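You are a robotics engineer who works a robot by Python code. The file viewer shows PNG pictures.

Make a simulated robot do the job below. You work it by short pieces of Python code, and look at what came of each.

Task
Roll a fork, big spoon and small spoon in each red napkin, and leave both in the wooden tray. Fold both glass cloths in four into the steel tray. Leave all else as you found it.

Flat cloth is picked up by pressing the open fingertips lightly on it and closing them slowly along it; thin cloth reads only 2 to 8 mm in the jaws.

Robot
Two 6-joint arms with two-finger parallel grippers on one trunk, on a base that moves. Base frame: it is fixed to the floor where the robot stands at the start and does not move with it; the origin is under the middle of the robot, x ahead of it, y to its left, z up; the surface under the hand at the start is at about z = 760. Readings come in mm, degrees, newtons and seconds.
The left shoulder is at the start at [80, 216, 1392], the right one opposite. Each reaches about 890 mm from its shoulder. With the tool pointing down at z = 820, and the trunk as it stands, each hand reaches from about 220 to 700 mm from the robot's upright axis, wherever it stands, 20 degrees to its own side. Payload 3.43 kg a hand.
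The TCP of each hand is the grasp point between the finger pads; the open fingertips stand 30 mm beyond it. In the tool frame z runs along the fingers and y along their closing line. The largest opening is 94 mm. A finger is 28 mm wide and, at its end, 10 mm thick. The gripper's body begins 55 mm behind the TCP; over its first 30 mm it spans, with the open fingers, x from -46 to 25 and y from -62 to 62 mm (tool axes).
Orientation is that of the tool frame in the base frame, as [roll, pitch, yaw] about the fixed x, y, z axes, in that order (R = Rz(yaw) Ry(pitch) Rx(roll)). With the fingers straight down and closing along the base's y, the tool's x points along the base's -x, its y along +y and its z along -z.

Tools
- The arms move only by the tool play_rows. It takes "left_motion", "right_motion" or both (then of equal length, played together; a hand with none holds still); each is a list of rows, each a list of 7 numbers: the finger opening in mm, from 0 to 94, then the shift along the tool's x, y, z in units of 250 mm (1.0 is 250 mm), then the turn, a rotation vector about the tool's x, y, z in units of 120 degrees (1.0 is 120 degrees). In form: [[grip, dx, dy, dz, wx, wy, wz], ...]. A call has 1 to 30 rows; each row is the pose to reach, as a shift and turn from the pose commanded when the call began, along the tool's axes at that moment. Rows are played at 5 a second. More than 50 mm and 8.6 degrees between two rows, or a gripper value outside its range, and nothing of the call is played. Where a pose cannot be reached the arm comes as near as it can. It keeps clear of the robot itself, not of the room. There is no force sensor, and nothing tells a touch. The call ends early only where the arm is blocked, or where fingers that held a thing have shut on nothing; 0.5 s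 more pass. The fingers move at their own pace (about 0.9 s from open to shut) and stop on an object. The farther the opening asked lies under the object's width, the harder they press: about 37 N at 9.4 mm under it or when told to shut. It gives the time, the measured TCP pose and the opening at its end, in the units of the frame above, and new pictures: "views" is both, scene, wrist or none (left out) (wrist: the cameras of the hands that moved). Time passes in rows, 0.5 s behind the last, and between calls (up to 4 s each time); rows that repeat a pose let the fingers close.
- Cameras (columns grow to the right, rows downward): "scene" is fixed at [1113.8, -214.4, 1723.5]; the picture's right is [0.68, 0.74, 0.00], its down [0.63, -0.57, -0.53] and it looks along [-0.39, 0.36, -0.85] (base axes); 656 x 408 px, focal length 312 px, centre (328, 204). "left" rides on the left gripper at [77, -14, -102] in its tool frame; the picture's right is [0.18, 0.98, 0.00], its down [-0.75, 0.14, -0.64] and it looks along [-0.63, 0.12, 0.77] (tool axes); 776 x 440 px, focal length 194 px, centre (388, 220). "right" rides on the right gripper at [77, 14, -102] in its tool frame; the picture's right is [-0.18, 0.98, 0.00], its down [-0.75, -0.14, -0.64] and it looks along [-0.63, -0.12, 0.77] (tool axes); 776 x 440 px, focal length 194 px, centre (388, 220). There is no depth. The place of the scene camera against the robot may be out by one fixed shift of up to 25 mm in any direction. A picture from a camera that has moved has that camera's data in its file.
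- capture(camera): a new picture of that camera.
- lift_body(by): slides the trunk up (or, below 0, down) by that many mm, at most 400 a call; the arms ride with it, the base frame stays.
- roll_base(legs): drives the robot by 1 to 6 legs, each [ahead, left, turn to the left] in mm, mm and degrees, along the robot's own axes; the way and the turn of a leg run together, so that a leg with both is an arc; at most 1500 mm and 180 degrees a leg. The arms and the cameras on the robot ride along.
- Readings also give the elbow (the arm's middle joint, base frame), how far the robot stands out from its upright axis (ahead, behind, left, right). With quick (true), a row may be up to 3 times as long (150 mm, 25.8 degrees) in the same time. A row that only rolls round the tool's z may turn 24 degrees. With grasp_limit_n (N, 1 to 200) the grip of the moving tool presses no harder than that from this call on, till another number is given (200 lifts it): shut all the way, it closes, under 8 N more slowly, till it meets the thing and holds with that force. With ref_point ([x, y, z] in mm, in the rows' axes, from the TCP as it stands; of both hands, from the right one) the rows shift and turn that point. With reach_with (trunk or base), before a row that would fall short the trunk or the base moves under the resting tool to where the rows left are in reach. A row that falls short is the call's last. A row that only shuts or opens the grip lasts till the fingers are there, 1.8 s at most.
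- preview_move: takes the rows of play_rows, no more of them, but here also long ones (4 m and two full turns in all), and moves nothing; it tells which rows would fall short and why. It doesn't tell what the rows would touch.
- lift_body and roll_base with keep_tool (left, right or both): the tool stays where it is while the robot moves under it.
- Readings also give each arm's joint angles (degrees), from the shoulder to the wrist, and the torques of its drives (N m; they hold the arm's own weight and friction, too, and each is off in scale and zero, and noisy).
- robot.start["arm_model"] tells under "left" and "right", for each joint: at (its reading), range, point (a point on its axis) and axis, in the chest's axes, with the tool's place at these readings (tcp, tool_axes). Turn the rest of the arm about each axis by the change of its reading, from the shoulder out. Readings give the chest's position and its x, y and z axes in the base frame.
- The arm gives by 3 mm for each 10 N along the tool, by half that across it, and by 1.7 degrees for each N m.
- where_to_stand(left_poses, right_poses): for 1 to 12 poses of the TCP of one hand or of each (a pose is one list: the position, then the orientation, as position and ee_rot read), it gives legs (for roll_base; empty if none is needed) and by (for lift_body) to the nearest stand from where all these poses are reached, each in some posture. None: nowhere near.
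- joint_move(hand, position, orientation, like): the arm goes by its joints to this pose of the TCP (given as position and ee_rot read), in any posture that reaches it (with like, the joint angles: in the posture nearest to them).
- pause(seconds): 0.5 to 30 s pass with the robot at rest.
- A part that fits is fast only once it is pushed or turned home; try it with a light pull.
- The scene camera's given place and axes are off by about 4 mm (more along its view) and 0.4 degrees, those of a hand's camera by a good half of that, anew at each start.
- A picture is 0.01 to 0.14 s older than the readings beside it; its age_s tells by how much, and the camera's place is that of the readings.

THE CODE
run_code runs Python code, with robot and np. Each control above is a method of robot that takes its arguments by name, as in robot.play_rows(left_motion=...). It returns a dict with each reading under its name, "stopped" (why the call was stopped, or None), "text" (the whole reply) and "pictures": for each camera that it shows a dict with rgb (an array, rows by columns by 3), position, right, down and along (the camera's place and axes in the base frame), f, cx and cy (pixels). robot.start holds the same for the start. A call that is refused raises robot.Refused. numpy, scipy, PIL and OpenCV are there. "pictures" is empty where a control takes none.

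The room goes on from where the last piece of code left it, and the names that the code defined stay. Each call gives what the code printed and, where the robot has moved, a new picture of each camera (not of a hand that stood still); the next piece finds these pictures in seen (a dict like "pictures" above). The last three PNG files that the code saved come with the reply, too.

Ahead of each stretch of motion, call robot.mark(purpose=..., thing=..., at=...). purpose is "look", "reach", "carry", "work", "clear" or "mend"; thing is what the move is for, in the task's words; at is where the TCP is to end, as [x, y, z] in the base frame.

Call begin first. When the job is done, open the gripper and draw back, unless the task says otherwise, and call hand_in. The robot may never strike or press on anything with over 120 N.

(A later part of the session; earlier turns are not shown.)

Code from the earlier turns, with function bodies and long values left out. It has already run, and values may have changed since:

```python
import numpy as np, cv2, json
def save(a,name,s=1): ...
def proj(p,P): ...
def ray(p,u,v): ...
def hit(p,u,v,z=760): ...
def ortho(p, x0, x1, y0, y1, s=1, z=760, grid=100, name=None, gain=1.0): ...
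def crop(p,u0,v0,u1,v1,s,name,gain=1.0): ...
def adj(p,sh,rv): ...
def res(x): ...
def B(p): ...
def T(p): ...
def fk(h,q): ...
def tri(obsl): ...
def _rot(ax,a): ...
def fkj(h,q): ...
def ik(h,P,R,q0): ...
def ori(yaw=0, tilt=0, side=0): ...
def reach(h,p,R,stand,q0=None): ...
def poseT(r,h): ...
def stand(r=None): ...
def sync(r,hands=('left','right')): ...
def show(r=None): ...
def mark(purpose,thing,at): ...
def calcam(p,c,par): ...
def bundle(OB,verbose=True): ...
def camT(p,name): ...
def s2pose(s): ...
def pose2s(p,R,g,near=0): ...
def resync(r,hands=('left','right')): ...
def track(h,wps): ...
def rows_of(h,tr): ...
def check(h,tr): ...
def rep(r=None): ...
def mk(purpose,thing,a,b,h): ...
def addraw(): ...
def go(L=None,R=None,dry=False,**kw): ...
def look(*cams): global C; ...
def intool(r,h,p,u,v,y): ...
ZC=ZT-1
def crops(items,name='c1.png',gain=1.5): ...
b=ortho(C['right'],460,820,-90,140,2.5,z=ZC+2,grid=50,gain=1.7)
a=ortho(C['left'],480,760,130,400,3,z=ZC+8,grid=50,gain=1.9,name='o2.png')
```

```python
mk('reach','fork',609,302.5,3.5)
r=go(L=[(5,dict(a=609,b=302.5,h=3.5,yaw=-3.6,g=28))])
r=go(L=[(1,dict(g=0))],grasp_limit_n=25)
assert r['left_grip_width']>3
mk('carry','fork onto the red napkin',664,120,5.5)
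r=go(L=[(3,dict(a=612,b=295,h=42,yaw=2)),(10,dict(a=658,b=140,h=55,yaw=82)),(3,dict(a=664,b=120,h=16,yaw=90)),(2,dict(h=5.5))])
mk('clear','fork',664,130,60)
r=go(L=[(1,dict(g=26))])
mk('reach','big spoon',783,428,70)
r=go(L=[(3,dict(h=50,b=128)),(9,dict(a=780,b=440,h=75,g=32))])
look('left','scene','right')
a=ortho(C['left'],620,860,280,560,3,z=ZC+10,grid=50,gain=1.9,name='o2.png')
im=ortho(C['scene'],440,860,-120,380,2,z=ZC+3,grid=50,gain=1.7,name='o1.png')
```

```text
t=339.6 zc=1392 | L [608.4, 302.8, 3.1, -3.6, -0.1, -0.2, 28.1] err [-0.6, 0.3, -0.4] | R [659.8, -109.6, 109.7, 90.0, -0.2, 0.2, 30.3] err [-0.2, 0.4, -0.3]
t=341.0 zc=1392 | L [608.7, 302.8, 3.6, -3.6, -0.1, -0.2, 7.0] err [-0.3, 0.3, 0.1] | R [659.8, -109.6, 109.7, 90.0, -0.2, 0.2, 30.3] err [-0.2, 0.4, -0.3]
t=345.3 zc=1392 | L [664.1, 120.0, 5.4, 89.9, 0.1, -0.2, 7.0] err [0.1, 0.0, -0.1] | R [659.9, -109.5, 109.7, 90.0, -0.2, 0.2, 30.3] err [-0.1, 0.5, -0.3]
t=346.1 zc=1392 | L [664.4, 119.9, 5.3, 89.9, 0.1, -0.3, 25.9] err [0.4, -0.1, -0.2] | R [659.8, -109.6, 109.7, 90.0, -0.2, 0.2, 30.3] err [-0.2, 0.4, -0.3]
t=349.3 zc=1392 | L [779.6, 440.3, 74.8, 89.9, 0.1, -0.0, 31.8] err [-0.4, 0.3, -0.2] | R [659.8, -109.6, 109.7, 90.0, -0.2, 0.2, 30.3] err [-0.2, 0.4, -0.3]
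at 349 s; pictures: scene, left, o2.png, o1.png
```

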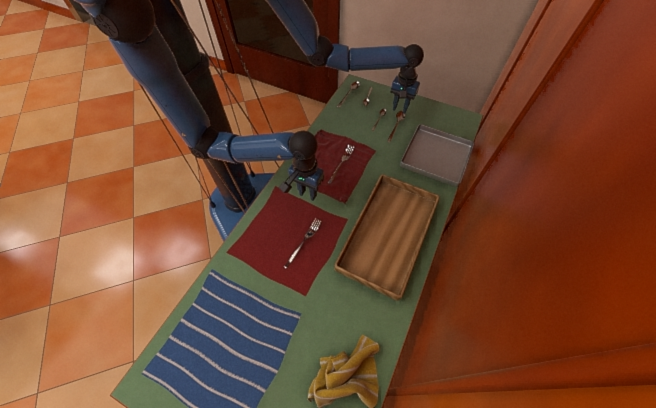

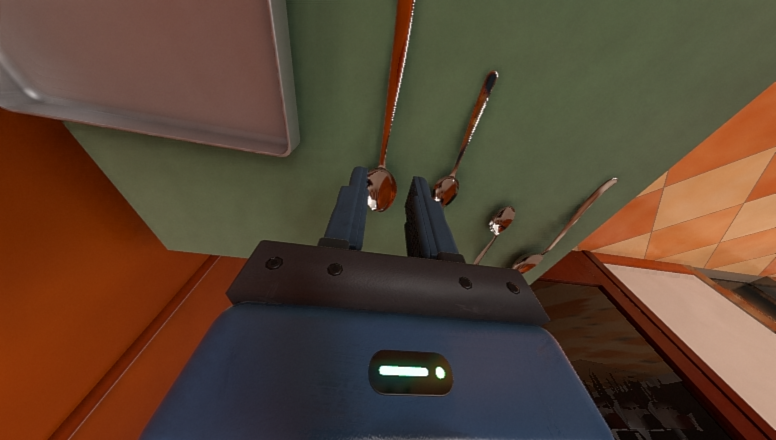

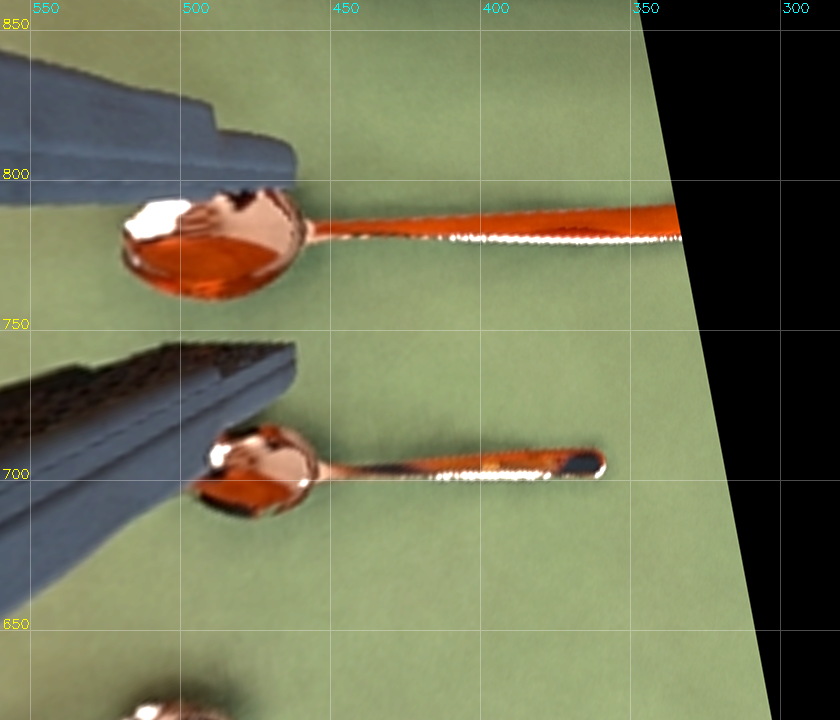

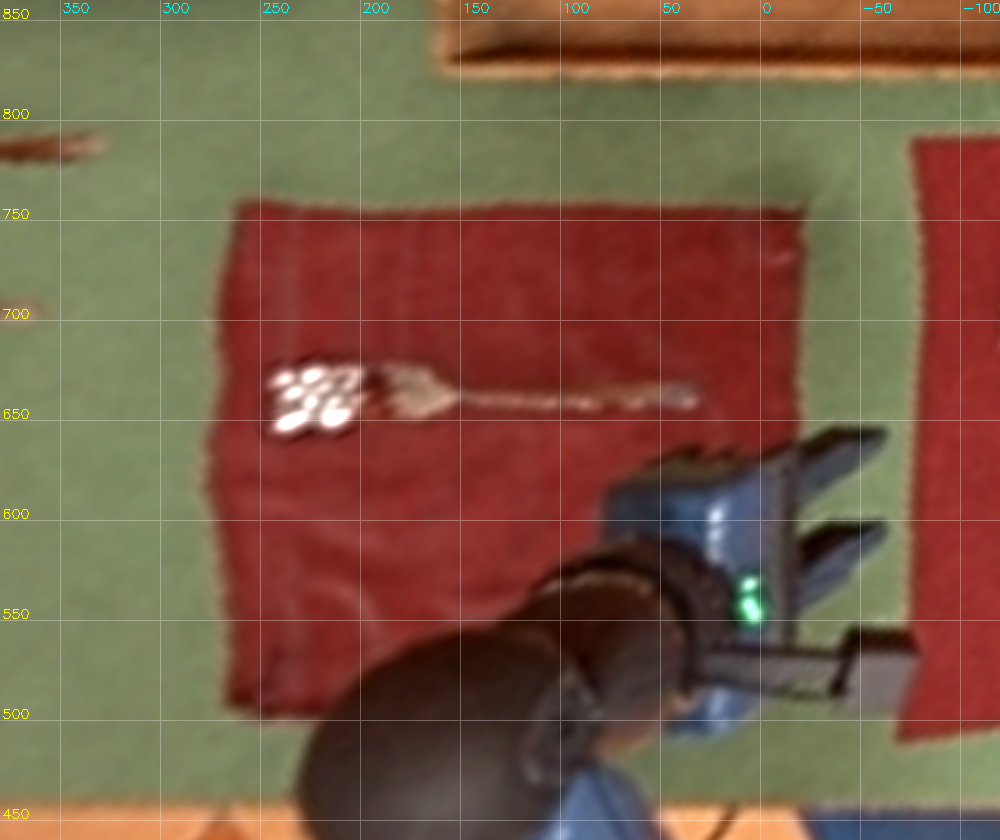

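```python
mk('reach','big spoon',783.5,428,8.5)
r=go(L=[(5,dict(a=783.5,b=428,h=8.5,yaw=91.5,g=30))])
r=go(L=[(1,dict(g=0))])
assert r['left_grip_width']>3
mk('carry','big spoon onto the fork',664,132,16)
r=go(L=[(3,dict(a=778,b=418,h=50)),(8,dict(a=672,b=150,h=62,yaw=90)),(3,dict(a=664,b=132,h=28)),(2,dict(h=16))])
mk('clear','big spoon',664,140,60)
r=go(L=[(1,dict(g=28))])
look('left'); c0=C['left']
mk('reach','small spoon',604,548,70)
r=go(L=[(3,dict(h=62,b=140)),(11,dict(a=603,b=545,h=72,yaw=98,g=30))])
look('left','scene','right')
a=ortho(C['left'],460,760,400,660,3,z=ZC+8,grid=50,gain=1.9,name='o2.png')
crops([(c0,280,20,500,260,3),(C['scene'],310,120,390,200,8)],gain=1.7)
```

```text
t=350.9 zc=1392 | L [783.6, 428.0, 8.7, 91.3, -0.1, -0.0, 28.9] err [0.1, 0.0, 0.2] | R [659.9, -109.5, 109.7, 90.0, -0.2, 0.2, 30.3] err [-0.1, 0.5, -0.3]
t=352.9 zc=1392 | L [783.2, 427.7, 8.5, 91.3, -0.2, -0.0, 5.9] err [-0.3, -0.3, 0.0] | R [659.8, -109.6, 109.7, 90.0, -0.2, 0.2, 30.3] err [-0.2, 0.4, -0.3]
t=356.4 zc=1392 | L [664.0, 131.6, 16.1, 89.8, -0.1, 0.1, 5.9] err [0.0, -0.4, 0.1] | R [659.9, -109.5, 109.7, 90.0, -0.2, 0.2, 30.3] err [-0.1, 0.5, -0.3]
t=357.2 zc=1392 | L [664.1, 131.6, 16.0, 89.8, -0.1, 0.1, 28.1] err [0.1, -0.4, 0.0] | R [659.8, -109.6, 109.7, 90.0, -0.2, 0.2, 30.3] err [-0.2, 0.4, -0.3]
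t=360.8 zc=1392 | L [602.5, 545.3, 72.1, 97.8, -0.1, -0.3, 31.1] err [-0.5, 0.3, 0.1] | R [659.8, -109.6, 109.7, 90.0, -0.2, 0.2, 30.3] err [-0.2, 0.4, -0.3]
at 361 s; pictures: scene, left, o2.png, c1.png
```

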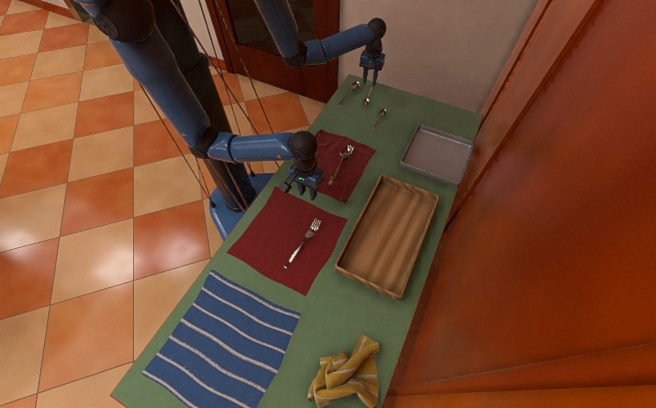

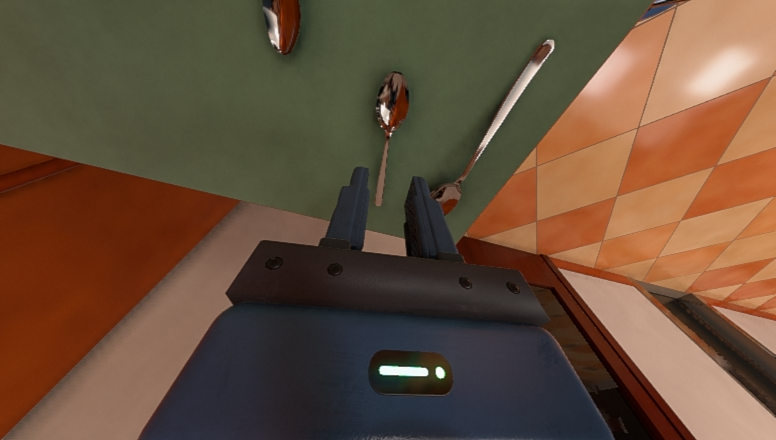

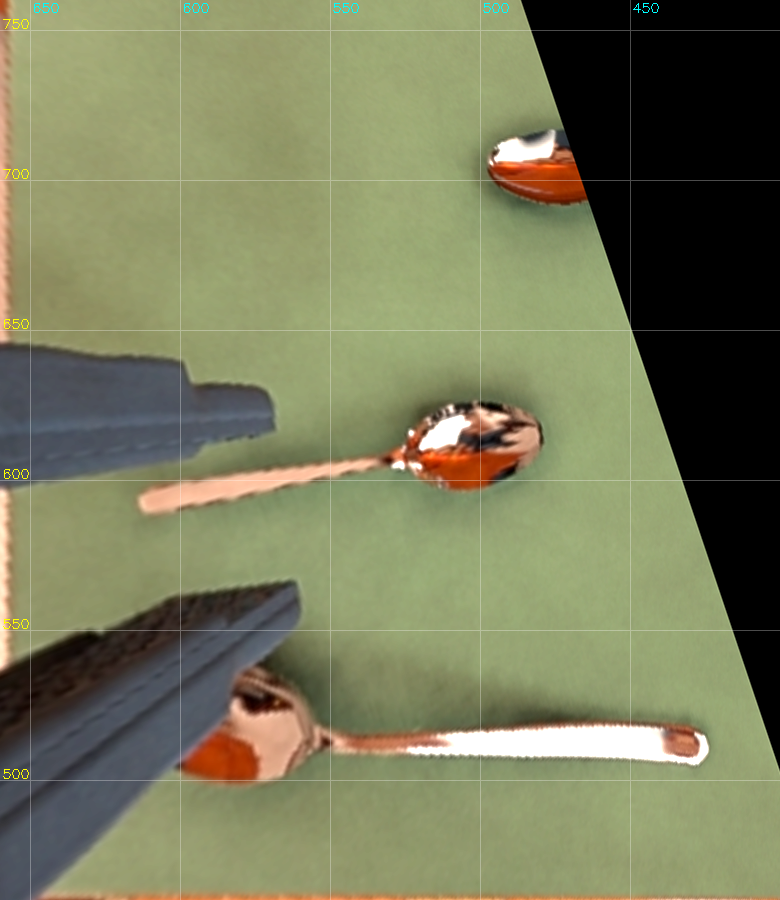

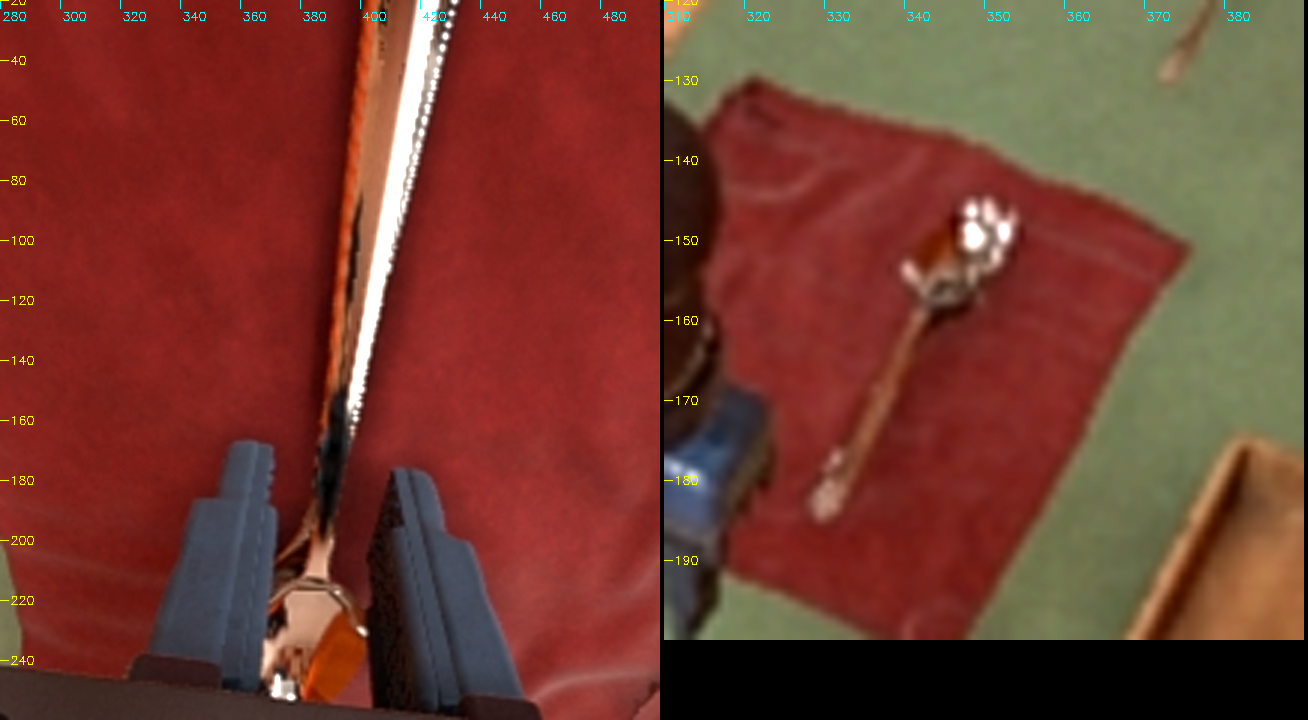

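```python
mk('reach','small spoon',603.5,548,7)
r=go(L=[(5,dict(a=603.5,b=548,h=7,yaw=99.5,g=28))])
r=go(L=[(1,dict(g=0))])
assert r['left_grip_width']>3
mk('carry','small spoon onto the big spoon',664,144,24.5)
r=go(L=[(3,dict(a=606,b=540,h=45,yaw=90)),(21,dict(a=660,b=175,h=72,yaw=-80)),(3,dict(a=664,b=144,h=38,yaw=-90)),(2,dict(h=24.5))],
     R=[(14,dict(a=700,b=-60,h=100)),(15,dict(a=728,b=-15,h=85))])
r=go(L=[(1,dict(g=26))])
mk('reach','red napkin, far edge',733,235,60)
r=go(L=[(3,dict(h=66,b=148)),(5,dict(a=725,b=215,h=75,g=32))],R=[(8,dict(a=730,b=0,h=70,g=32))])
look('left','scene','right')
a=ortho(C['left'],600,820,130,320,3,z=ZC+2,grid=50,gain=1.9); b=ortho(C['right'],600,820,-70,120,3,z=ZC+2,grid=50,gain=1.7)
save(np.hstack([a,b]),'o2.png')
crops([(C['scene'],310,120,390,200,8)],gain=1.7)
```

```text
t=362.3 zc=1392 | L [603.3, 547.7, 6.7, 99.4, 0.2, -0.2, 28.1] err [-0.2, -0.3, -0.3] | R [659.8, -109.4, 109.7, 90.0, -0.2, 0.2, 30.3] err [-0.2, 0.6, -0.3]
t=364.6 zc=1392 | L [602.8, 548.1, 7.0, 99.4, 0.1, -0.2, 4.8] err [-0.7, 0.1, 0.0] | R [659.8, -109.6, 109.7, 90.0, -0.2, 0.2, 30.3] err [-0.2, 0.4, -0.3]
Traceback (most recent call last):
  File "code102", line 6, in <module>
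    r=go(L=[(3,dict(a=606,b=540,h=45,yaw=90)),(21,dict(a=660,b=175,h=72,yaw=-80)),(3,dict(a=664,b=144,h=38,yaw=-90)),(2,dict(h=24.5))],
  File "code17", line 17, in go
    return _go(W.get('left'),W.get('right'),dry=dry,**kw)
  File "code12", line 65, in go
    if not ok: raise RuntimeError('plan rejected, rows=%d'%n)
               ^^^^^^^^^^^^^^^^^^^^^^^^^^^^^^^^^^^^^^^^^^^^^^
RuntimeError: plan rejected, rows=33
at 365 s; pictures: scene, left
```

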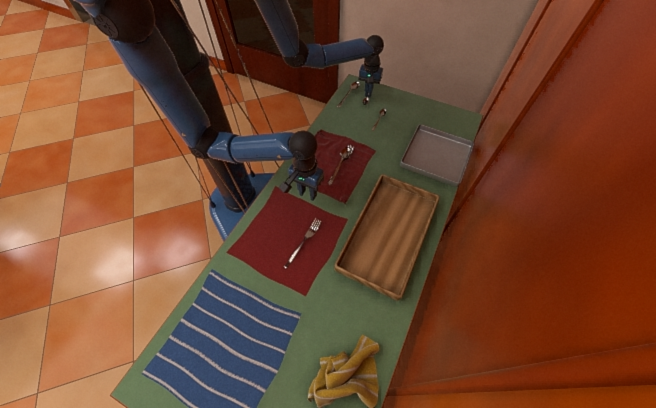

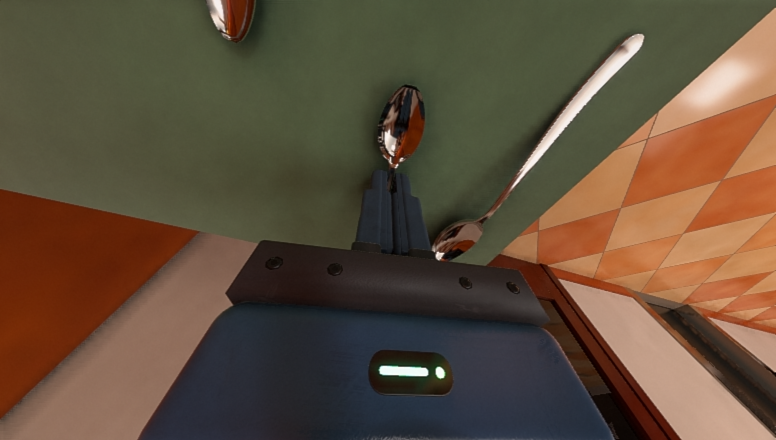

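```python
mk('carry','small spoon onto the big spoon',664,144,24.5)
r=go(L=[(3,dict(a=606,b=538,h=45,yaw=84)),(20,dict(a=660,b=170,h=70,yaw=-76)),(3,dict(a=664,b=144,h=42,yaw=-90))],
     R=[(13,dict(a=695,b=-75,h=100)),(13,dict(a=728,b=-25,h=85))])
r=go(L=[(3,dict(h=24.5)),(1,dict(g=26))])
mk('reach','red napkin, far edge',733,235,60)
r=go(L=[(3,dict(h=66,b=148)),(5,dict(a=725,b=215,h=75,g=32))],R=[(8,dict(a=730,b=0,h=70,g=32))])
look('left','scene','right')
a=ortho(C['left'],600,820,130,320,3,z=ZC+2,grid=50,gain=1.9); b=ortho(C['right'],600,820,-70,120,3,z=ZC+2,grid=50,gain=1.7)
save(np.hstack([a,b]),'o2.png')
crops([(C['scene'],310,120,390,200,8)],gain=1.7)
```

```text
t=370.6 zc=1392 | L [663.9, 144.0, 42.2, -89.9, -0.2, -0.1, 4.8] err [-0.1, 0.0, 0.2] | R [727.9, -25.2, 84.8, 90.0, -0.2, 0.2, 30.3] err [-0.1, -0.2, -0.2]
t=371.7 zc=1392 | L [664.3, 144.3, 24.5, -90.2, -0.2, -0.1, 25.9] err [0.3, 0.3, 0.0] | R [727.6, -25.3, 84.7, 90.0, -0.2, 0.2, 30.3] err [-0.4, -0.3, -0.3]
t=373.8 zc=1392 | L [724.6, 215.3, 74.7, -90.3, 0.1, -0.1, 31.8] err [-0.4, 0.3, -0.3] | R [729.8, 0.6, 69.8, 90.0, -0.2, 0.2, 30.3] err [-0.2, 0.6, -0.2]
at 374 s; pictures: scene, right, left, o2.png, c1.png
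```

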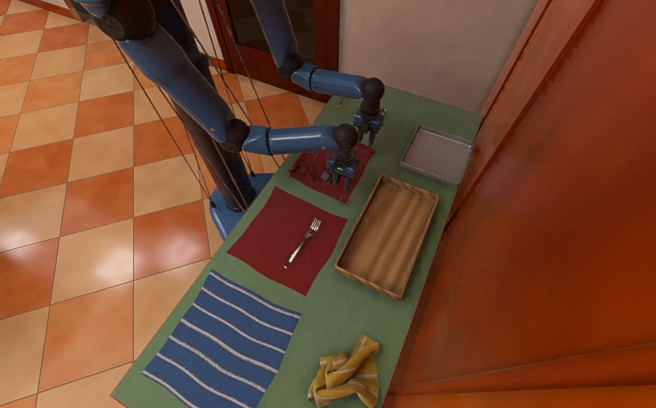

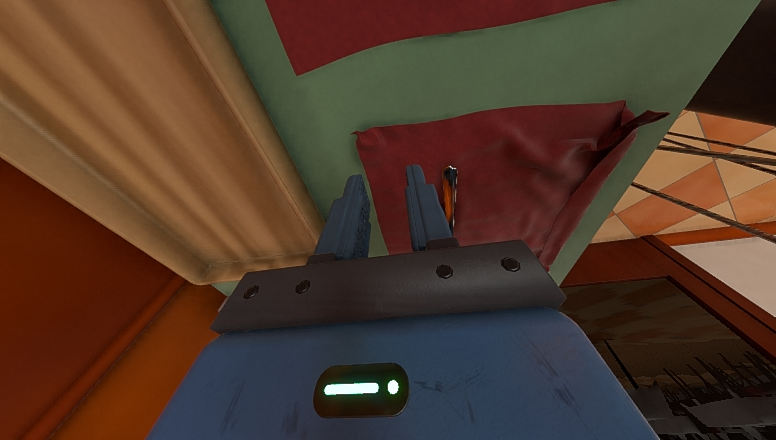

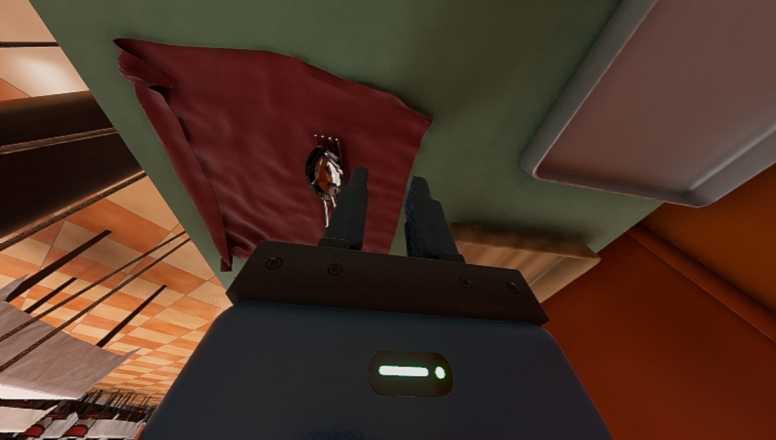

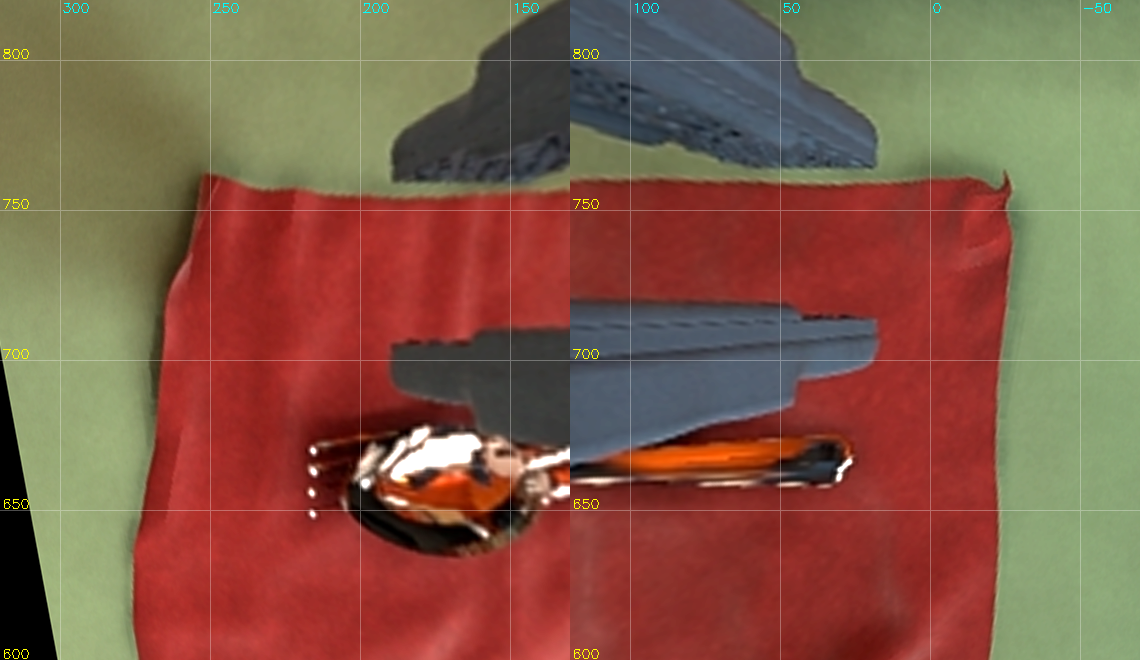

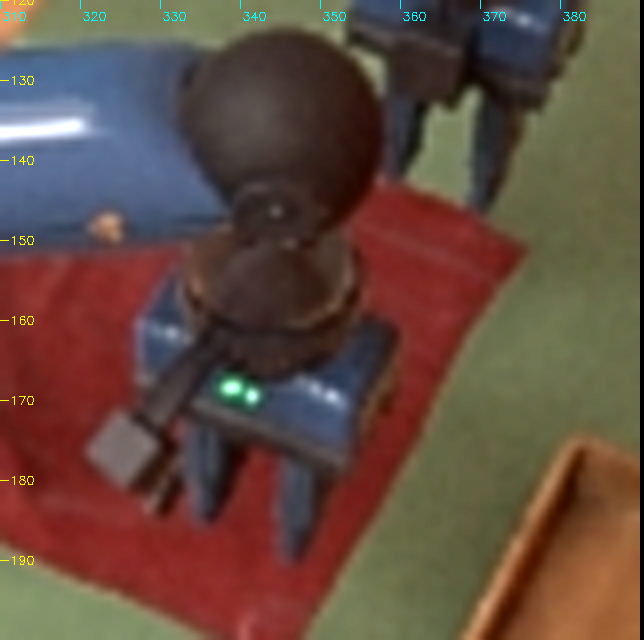

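```python
mk('reach','red napkin, far edge',737,240,-2.5)
r=go(L=[(4,dict(a=737,b=240,h=12)),(2,dict(h=-2.5))],R=[(4,dict(a=739,b=-3,h=12)),(2,dict(h=-2.5))])
mk('work','red napkin, fold over the cutlery',642,240,22)
r=go(L=[(6,dict(g=0,a=734,h=-2)),(1,dict())],R=[(6,dict(g=0,a=736,h=-2)),(1,dict())],grasp_limit_n=200)
assert r['left_grip_width']>1 and r['right_grip_width']>1
r=go(L=[(4,dict(a=710,h=42,tilt=10)),(3,dict(a=677,h=52,tilt=22)),(5,dict(a=642,h=22,tilt=36))],
     R=[(4,dict(a=710,h=42,tilt=10)),(3,dict(a=675,h=50,tilt=22)),(5,dict(a=636,h=20,tilt=36))])
look('left','scene','right')
crops([(C['left'],250,90,520,260,3),(C['right'],250,90,520,260,3)],gain=1.8)
crops([(C['scene'],300,120,390,210,8)],gain=1.7,name='c2.png')
```

```text
t=375.8 zc=1392 | L [737.2, 239.9, -0.7, -90.2, 0.3, -0.0, 31.8] err [0.2, -0.1, 1.8] | R [739.1, -3.0, -1.0, 90.0, 0.1, -0.1, 32.9] err [0.1, -0.0, 1.5]
t=392.7 zc=1392 | L [734.4, 240.2, -0.7, -89.9, 0.2, 0.1, 0.0] err [0.4, 0.2, 1.3] | R [736.9, -2.8, -0.9, 90.0, 0.2, 0.3, 7.0] err [0.9, 0.2, 1.1]
Traceback (most recent call last):
  File "code104", line 5, in <module>
    assert r['left_grip_width']>1 and r['right_grip_width']>1
           ^^^^^^^^^^^^^^^^^^^^^^^^^^^^^^^^^^^^^^^^^^^^^^^^^^
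AssertionError
at 393 s; pictures: scene, right, left
```

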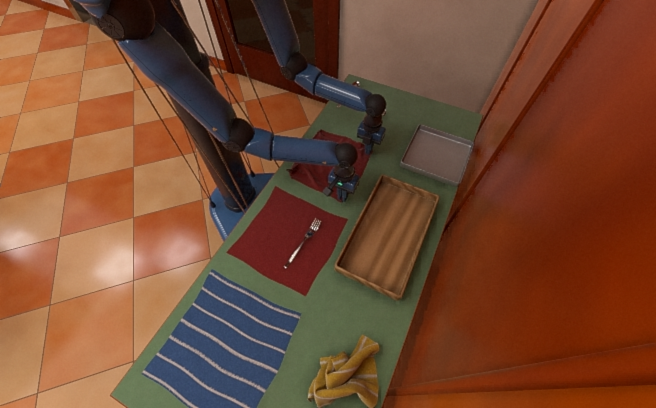

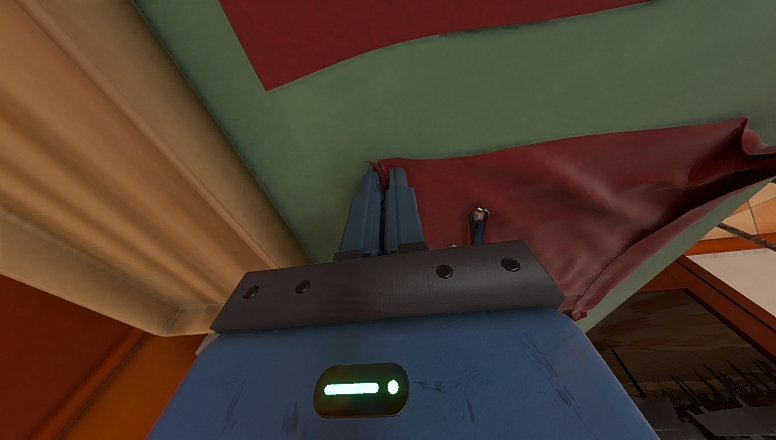

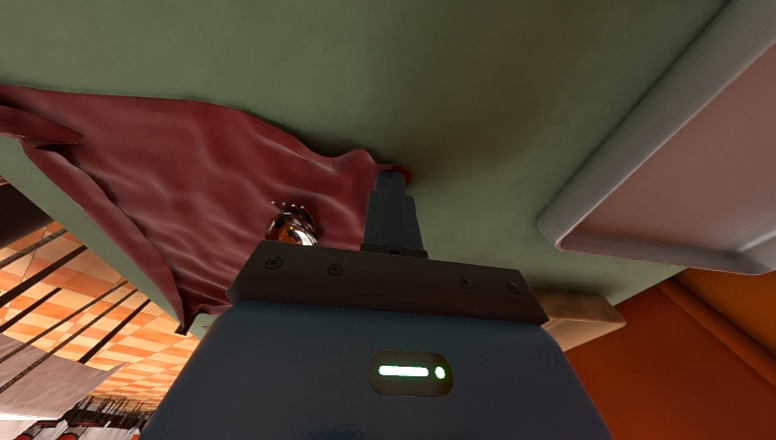

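```python
mk('mend','red napkin, far-left corner',732,238,22)
r=go(L=[(2,dict(h=18,g=12)),(2,dict(h=24,a=731,b=237,g=38))])
look('left')
a=ortho(C['left'],640,800,170,320,5,z=ZC+1,grid=25,gain=2.0,name='o2.png')
```

```text
t=393.8 zc=1392 | L [730.9, 237.0, 23.7, -89.9, -0.0, -0.0, 37.7] err [-0.1, -0.0, -0.3] | R [736.9, -2.8, -0.9, 90.0, 0.2, 0.2, 7.0] err [0.9, 0.2, 1.1]
at 394 s; pictures: scene, left, o2.png
```

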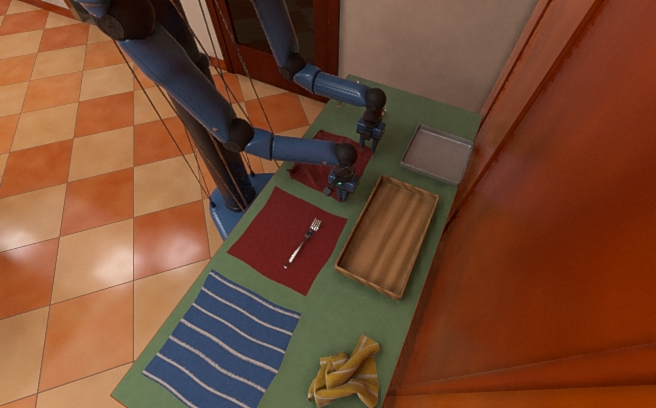

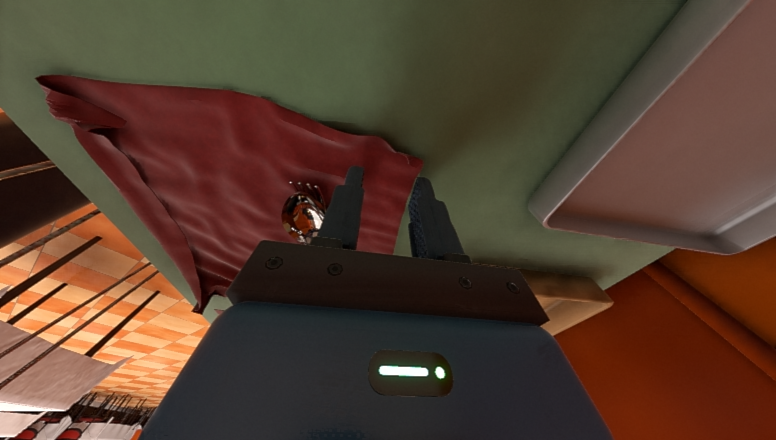

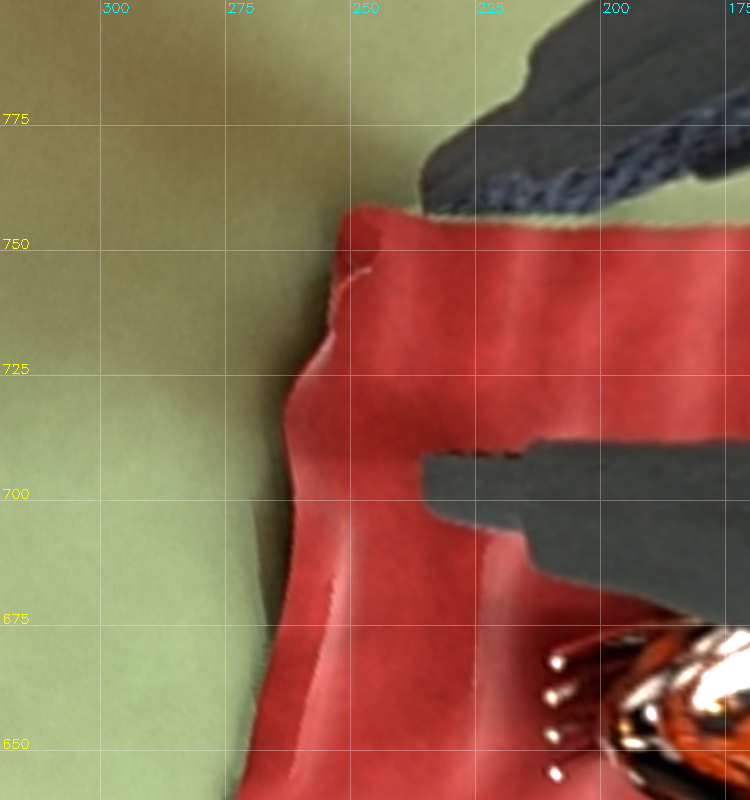

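```python
mk('mend','red napkin, far-left corner',728,236,-3.5)
r=go(L=[(3,dict(a=728,b=236,h=-3.5,g=41))])
r=go(L=[(3,dict(g=0))])
look('left')
crops([(C['left'],280,100,500,260,4)],gain=2)
```

```text
t=394.9 zc=1392 | L [728.0, 236.2, -0.8, -89.9, 0.1, 0.1, 40.7] err [-0.0, 0.2, 2.7] | R [736.6, -2.8, -0.9, 90.0, 0.2, 0.3, 7.0] err [0.6, 0.2, 1.1]
t=401.7 zc=1392 | L [729.4, 235.8, -0.9, -90.0, 0.5, 0.0, 6.3] err [1.4, -0.2, 2.6] | R [736.5, -2.9, -0.9, 90.0, 0.2, 0.3, 7.0] err [0.5, 0.1, 1.1]
at 402 s; pictures: scene, left, c1.png
```

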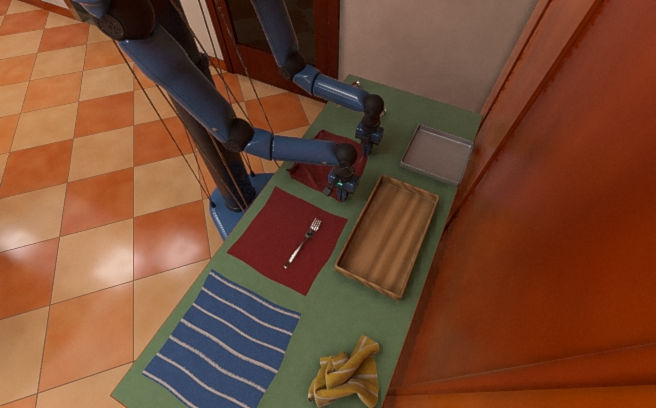

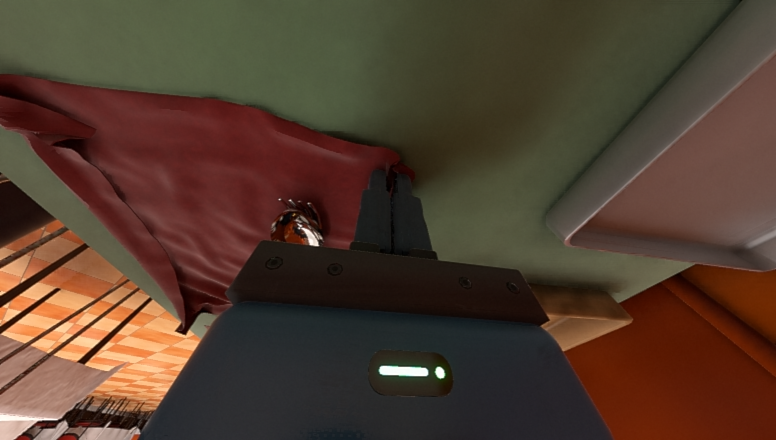

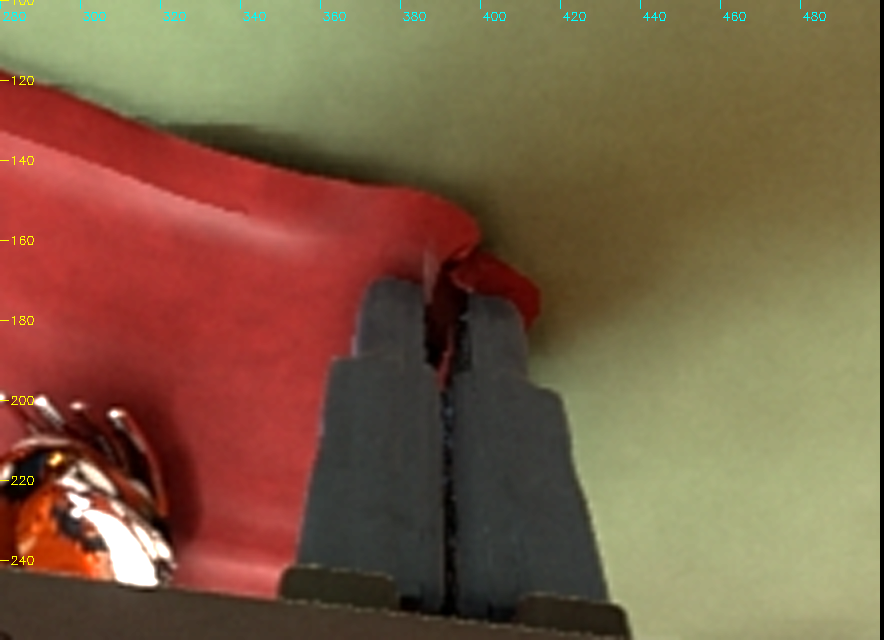

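```python
look('left','right','scene')
a=ortho(C['left'],600,780,150,300,4,z=ZC+18,grid=25,gain=2.0); b=ortho(C['right'],600,780,-50,100,4,z=ZC+6,grid=25,gain=1.7)
save(np.hstack([a,b]),'o2.png')
```

```text
at 402 s; pictures: o2.png
```

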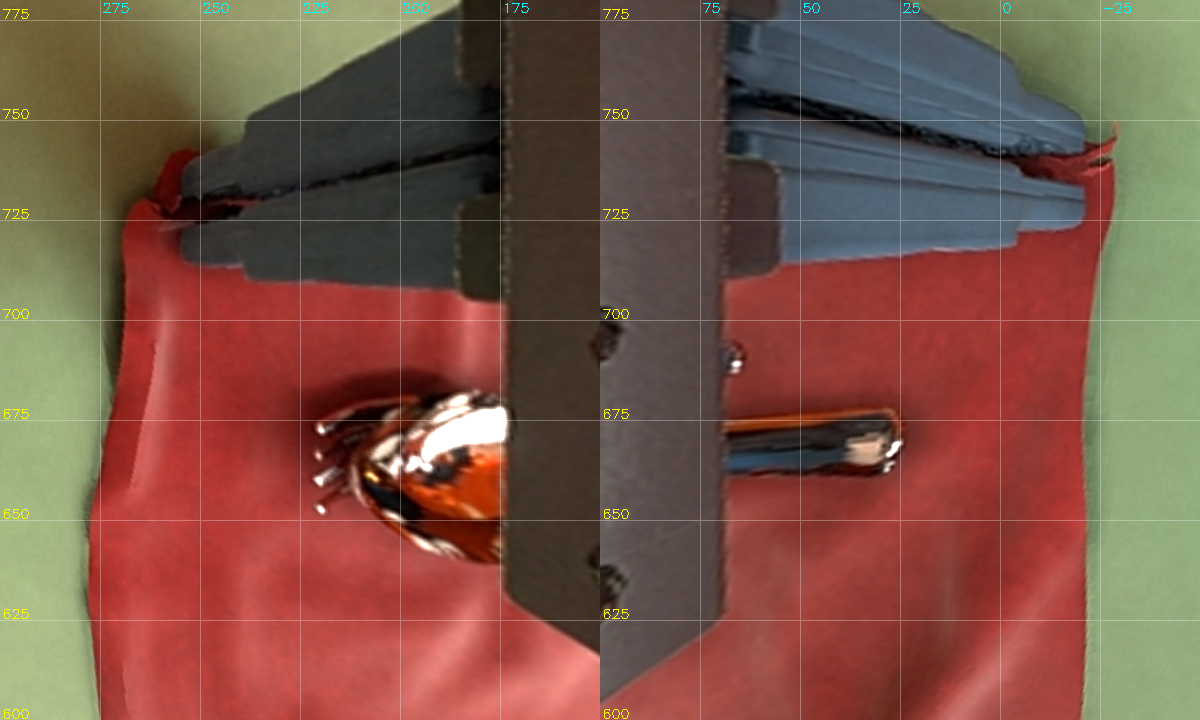

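```python
mk('work','red napkin, fold over the cutlery',645,239,24)
r=go(L=[(4,dict(a=708,h=38,tilt=10,b=239)),(3,dict(a=678,h=48,tilt=22)),(5,dict(a=644,h=24,tilt=36))],
     R=[(4,dict(a=710,h=42,tilt=10,b=-3)),(3,dict(a=675,h=50,tilt=22)),(5,dict(a=638,h=20,tilt=36))])
look('left','scene','right')
crops([(C['left'],250,90,520,260,3),(C['right'],250,90,520,260,3)],gain=1.8)
crops([(C['scene'],300,120,390,210,8)],gain=1.7,name='c2.png')
```

```text
t=404.6 zc=1392 | L [644.2, 238.8, 24.1, -89.8, 35.9, 0.3, 5.9] err [0.2, -0.2, 0.1] | R [637.8, -2.9, 20.3, 89.9, 36.1, 0.2, 7.0] err [-0.2, 0.1, 0.3]
at 405 s; pictures: scene, right, left, c1.png, c2.png
```

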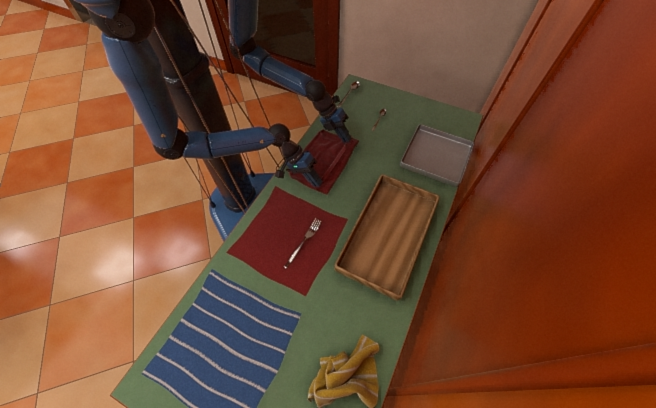

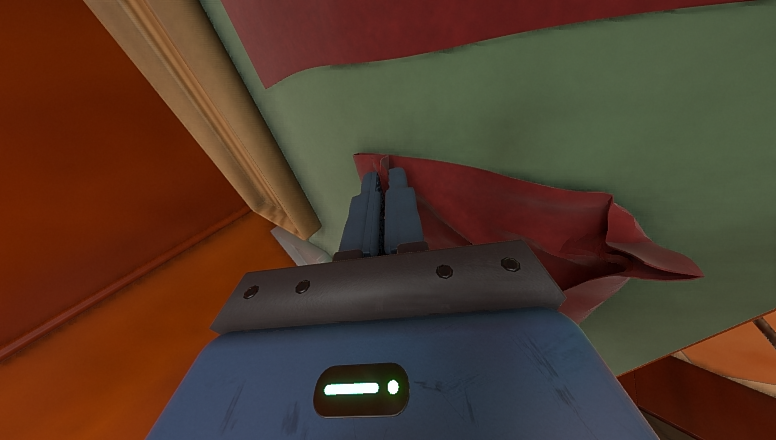

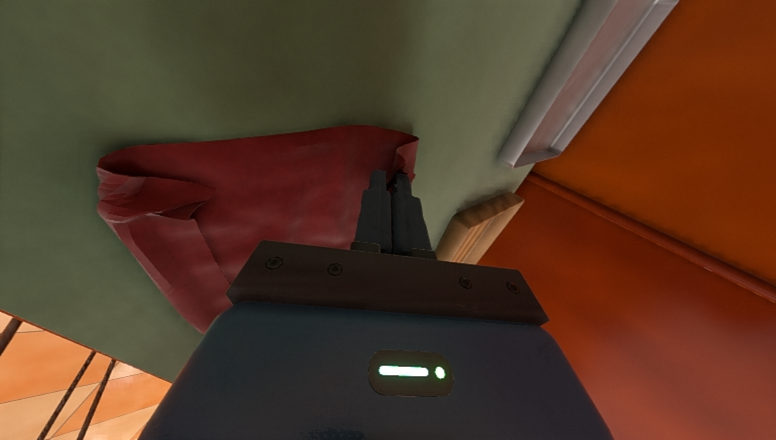

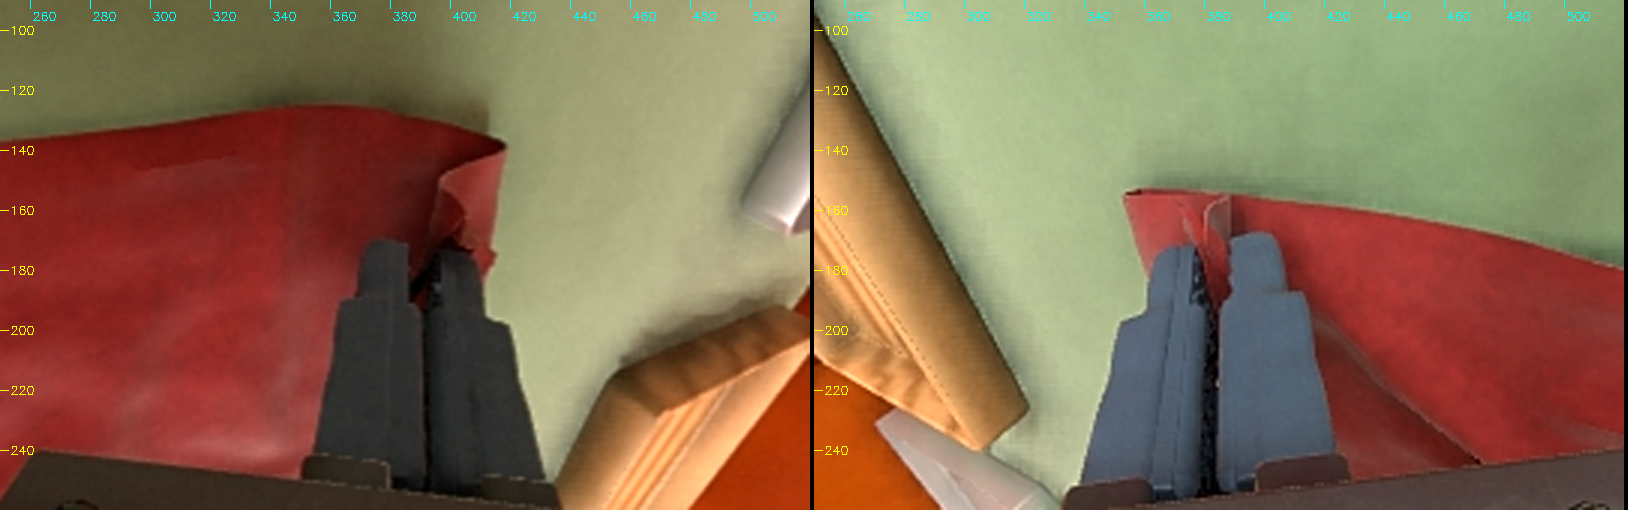

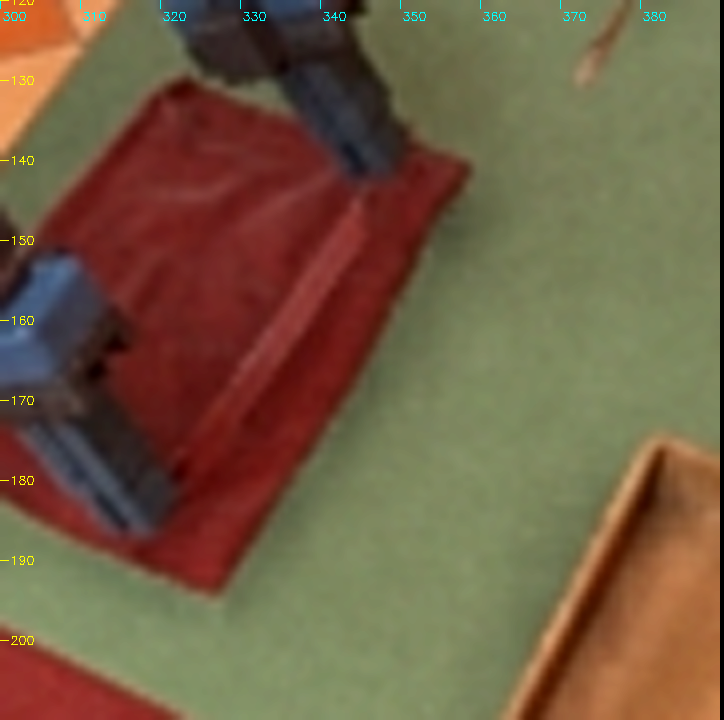

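```python
mk('work','red napkin, tuck the flap',636,239,15)
r=go(L=[(3,dict(a=636,h=15)),(1,dict(g=18))],R=[(3,dict(a=632,h=15)),(1,dict(g=18))])
mk('reach','red napkin, near corners',535,225,70)
r=go(L=[(3,dict(a=612,h=50,tilt=30,b=242)),(5,dict(a=545,b=225,h=70,tilt=4,g=38))],R=[(3,dict(a=608,h=50,tilt=30,b=-6)),(5,dict(a=545,b=22,h=70,tilt=4,g=38))])
look('left','scene','right')
a=ortho(C['left'],470,720,130,320,3,z=ZC+3,grid=50,gain=2.0); b=ortho(C['right'],470,720,-70,120,3,z=ZC+3,grid=50,gain=1.7)
save(np.hstack([a,b]),'o2.png')
crops([(C['scene'],285,115,375,205,8)],gain=1.7,name='c2.png')
```

```text
t=406.5 zc=1392 | L [636.0, 239.0, 15.0, -89.8, 36.1, -0.2, 17.8] err [-0.0, -0.0, -0.0] | R [631.6, -3.0, 15.3, 89.9, 36.1, 0.2, 18.1] err [-0.4, -0.0, 0.3]
t=408.5 zc=1392 | L [544.2, 224.8, 70.3, -89.9, 4.0, 0.1, 37.7] err [-0.8, -0.2, 0.3] | R [544.6, 22.2, 70.5, 90.1, 3.9, 0.0, 38.1] err [-0.4, 0.2, 0.5]
at 409 s; pictures: scene, right, left, o2.png, c2.png
```

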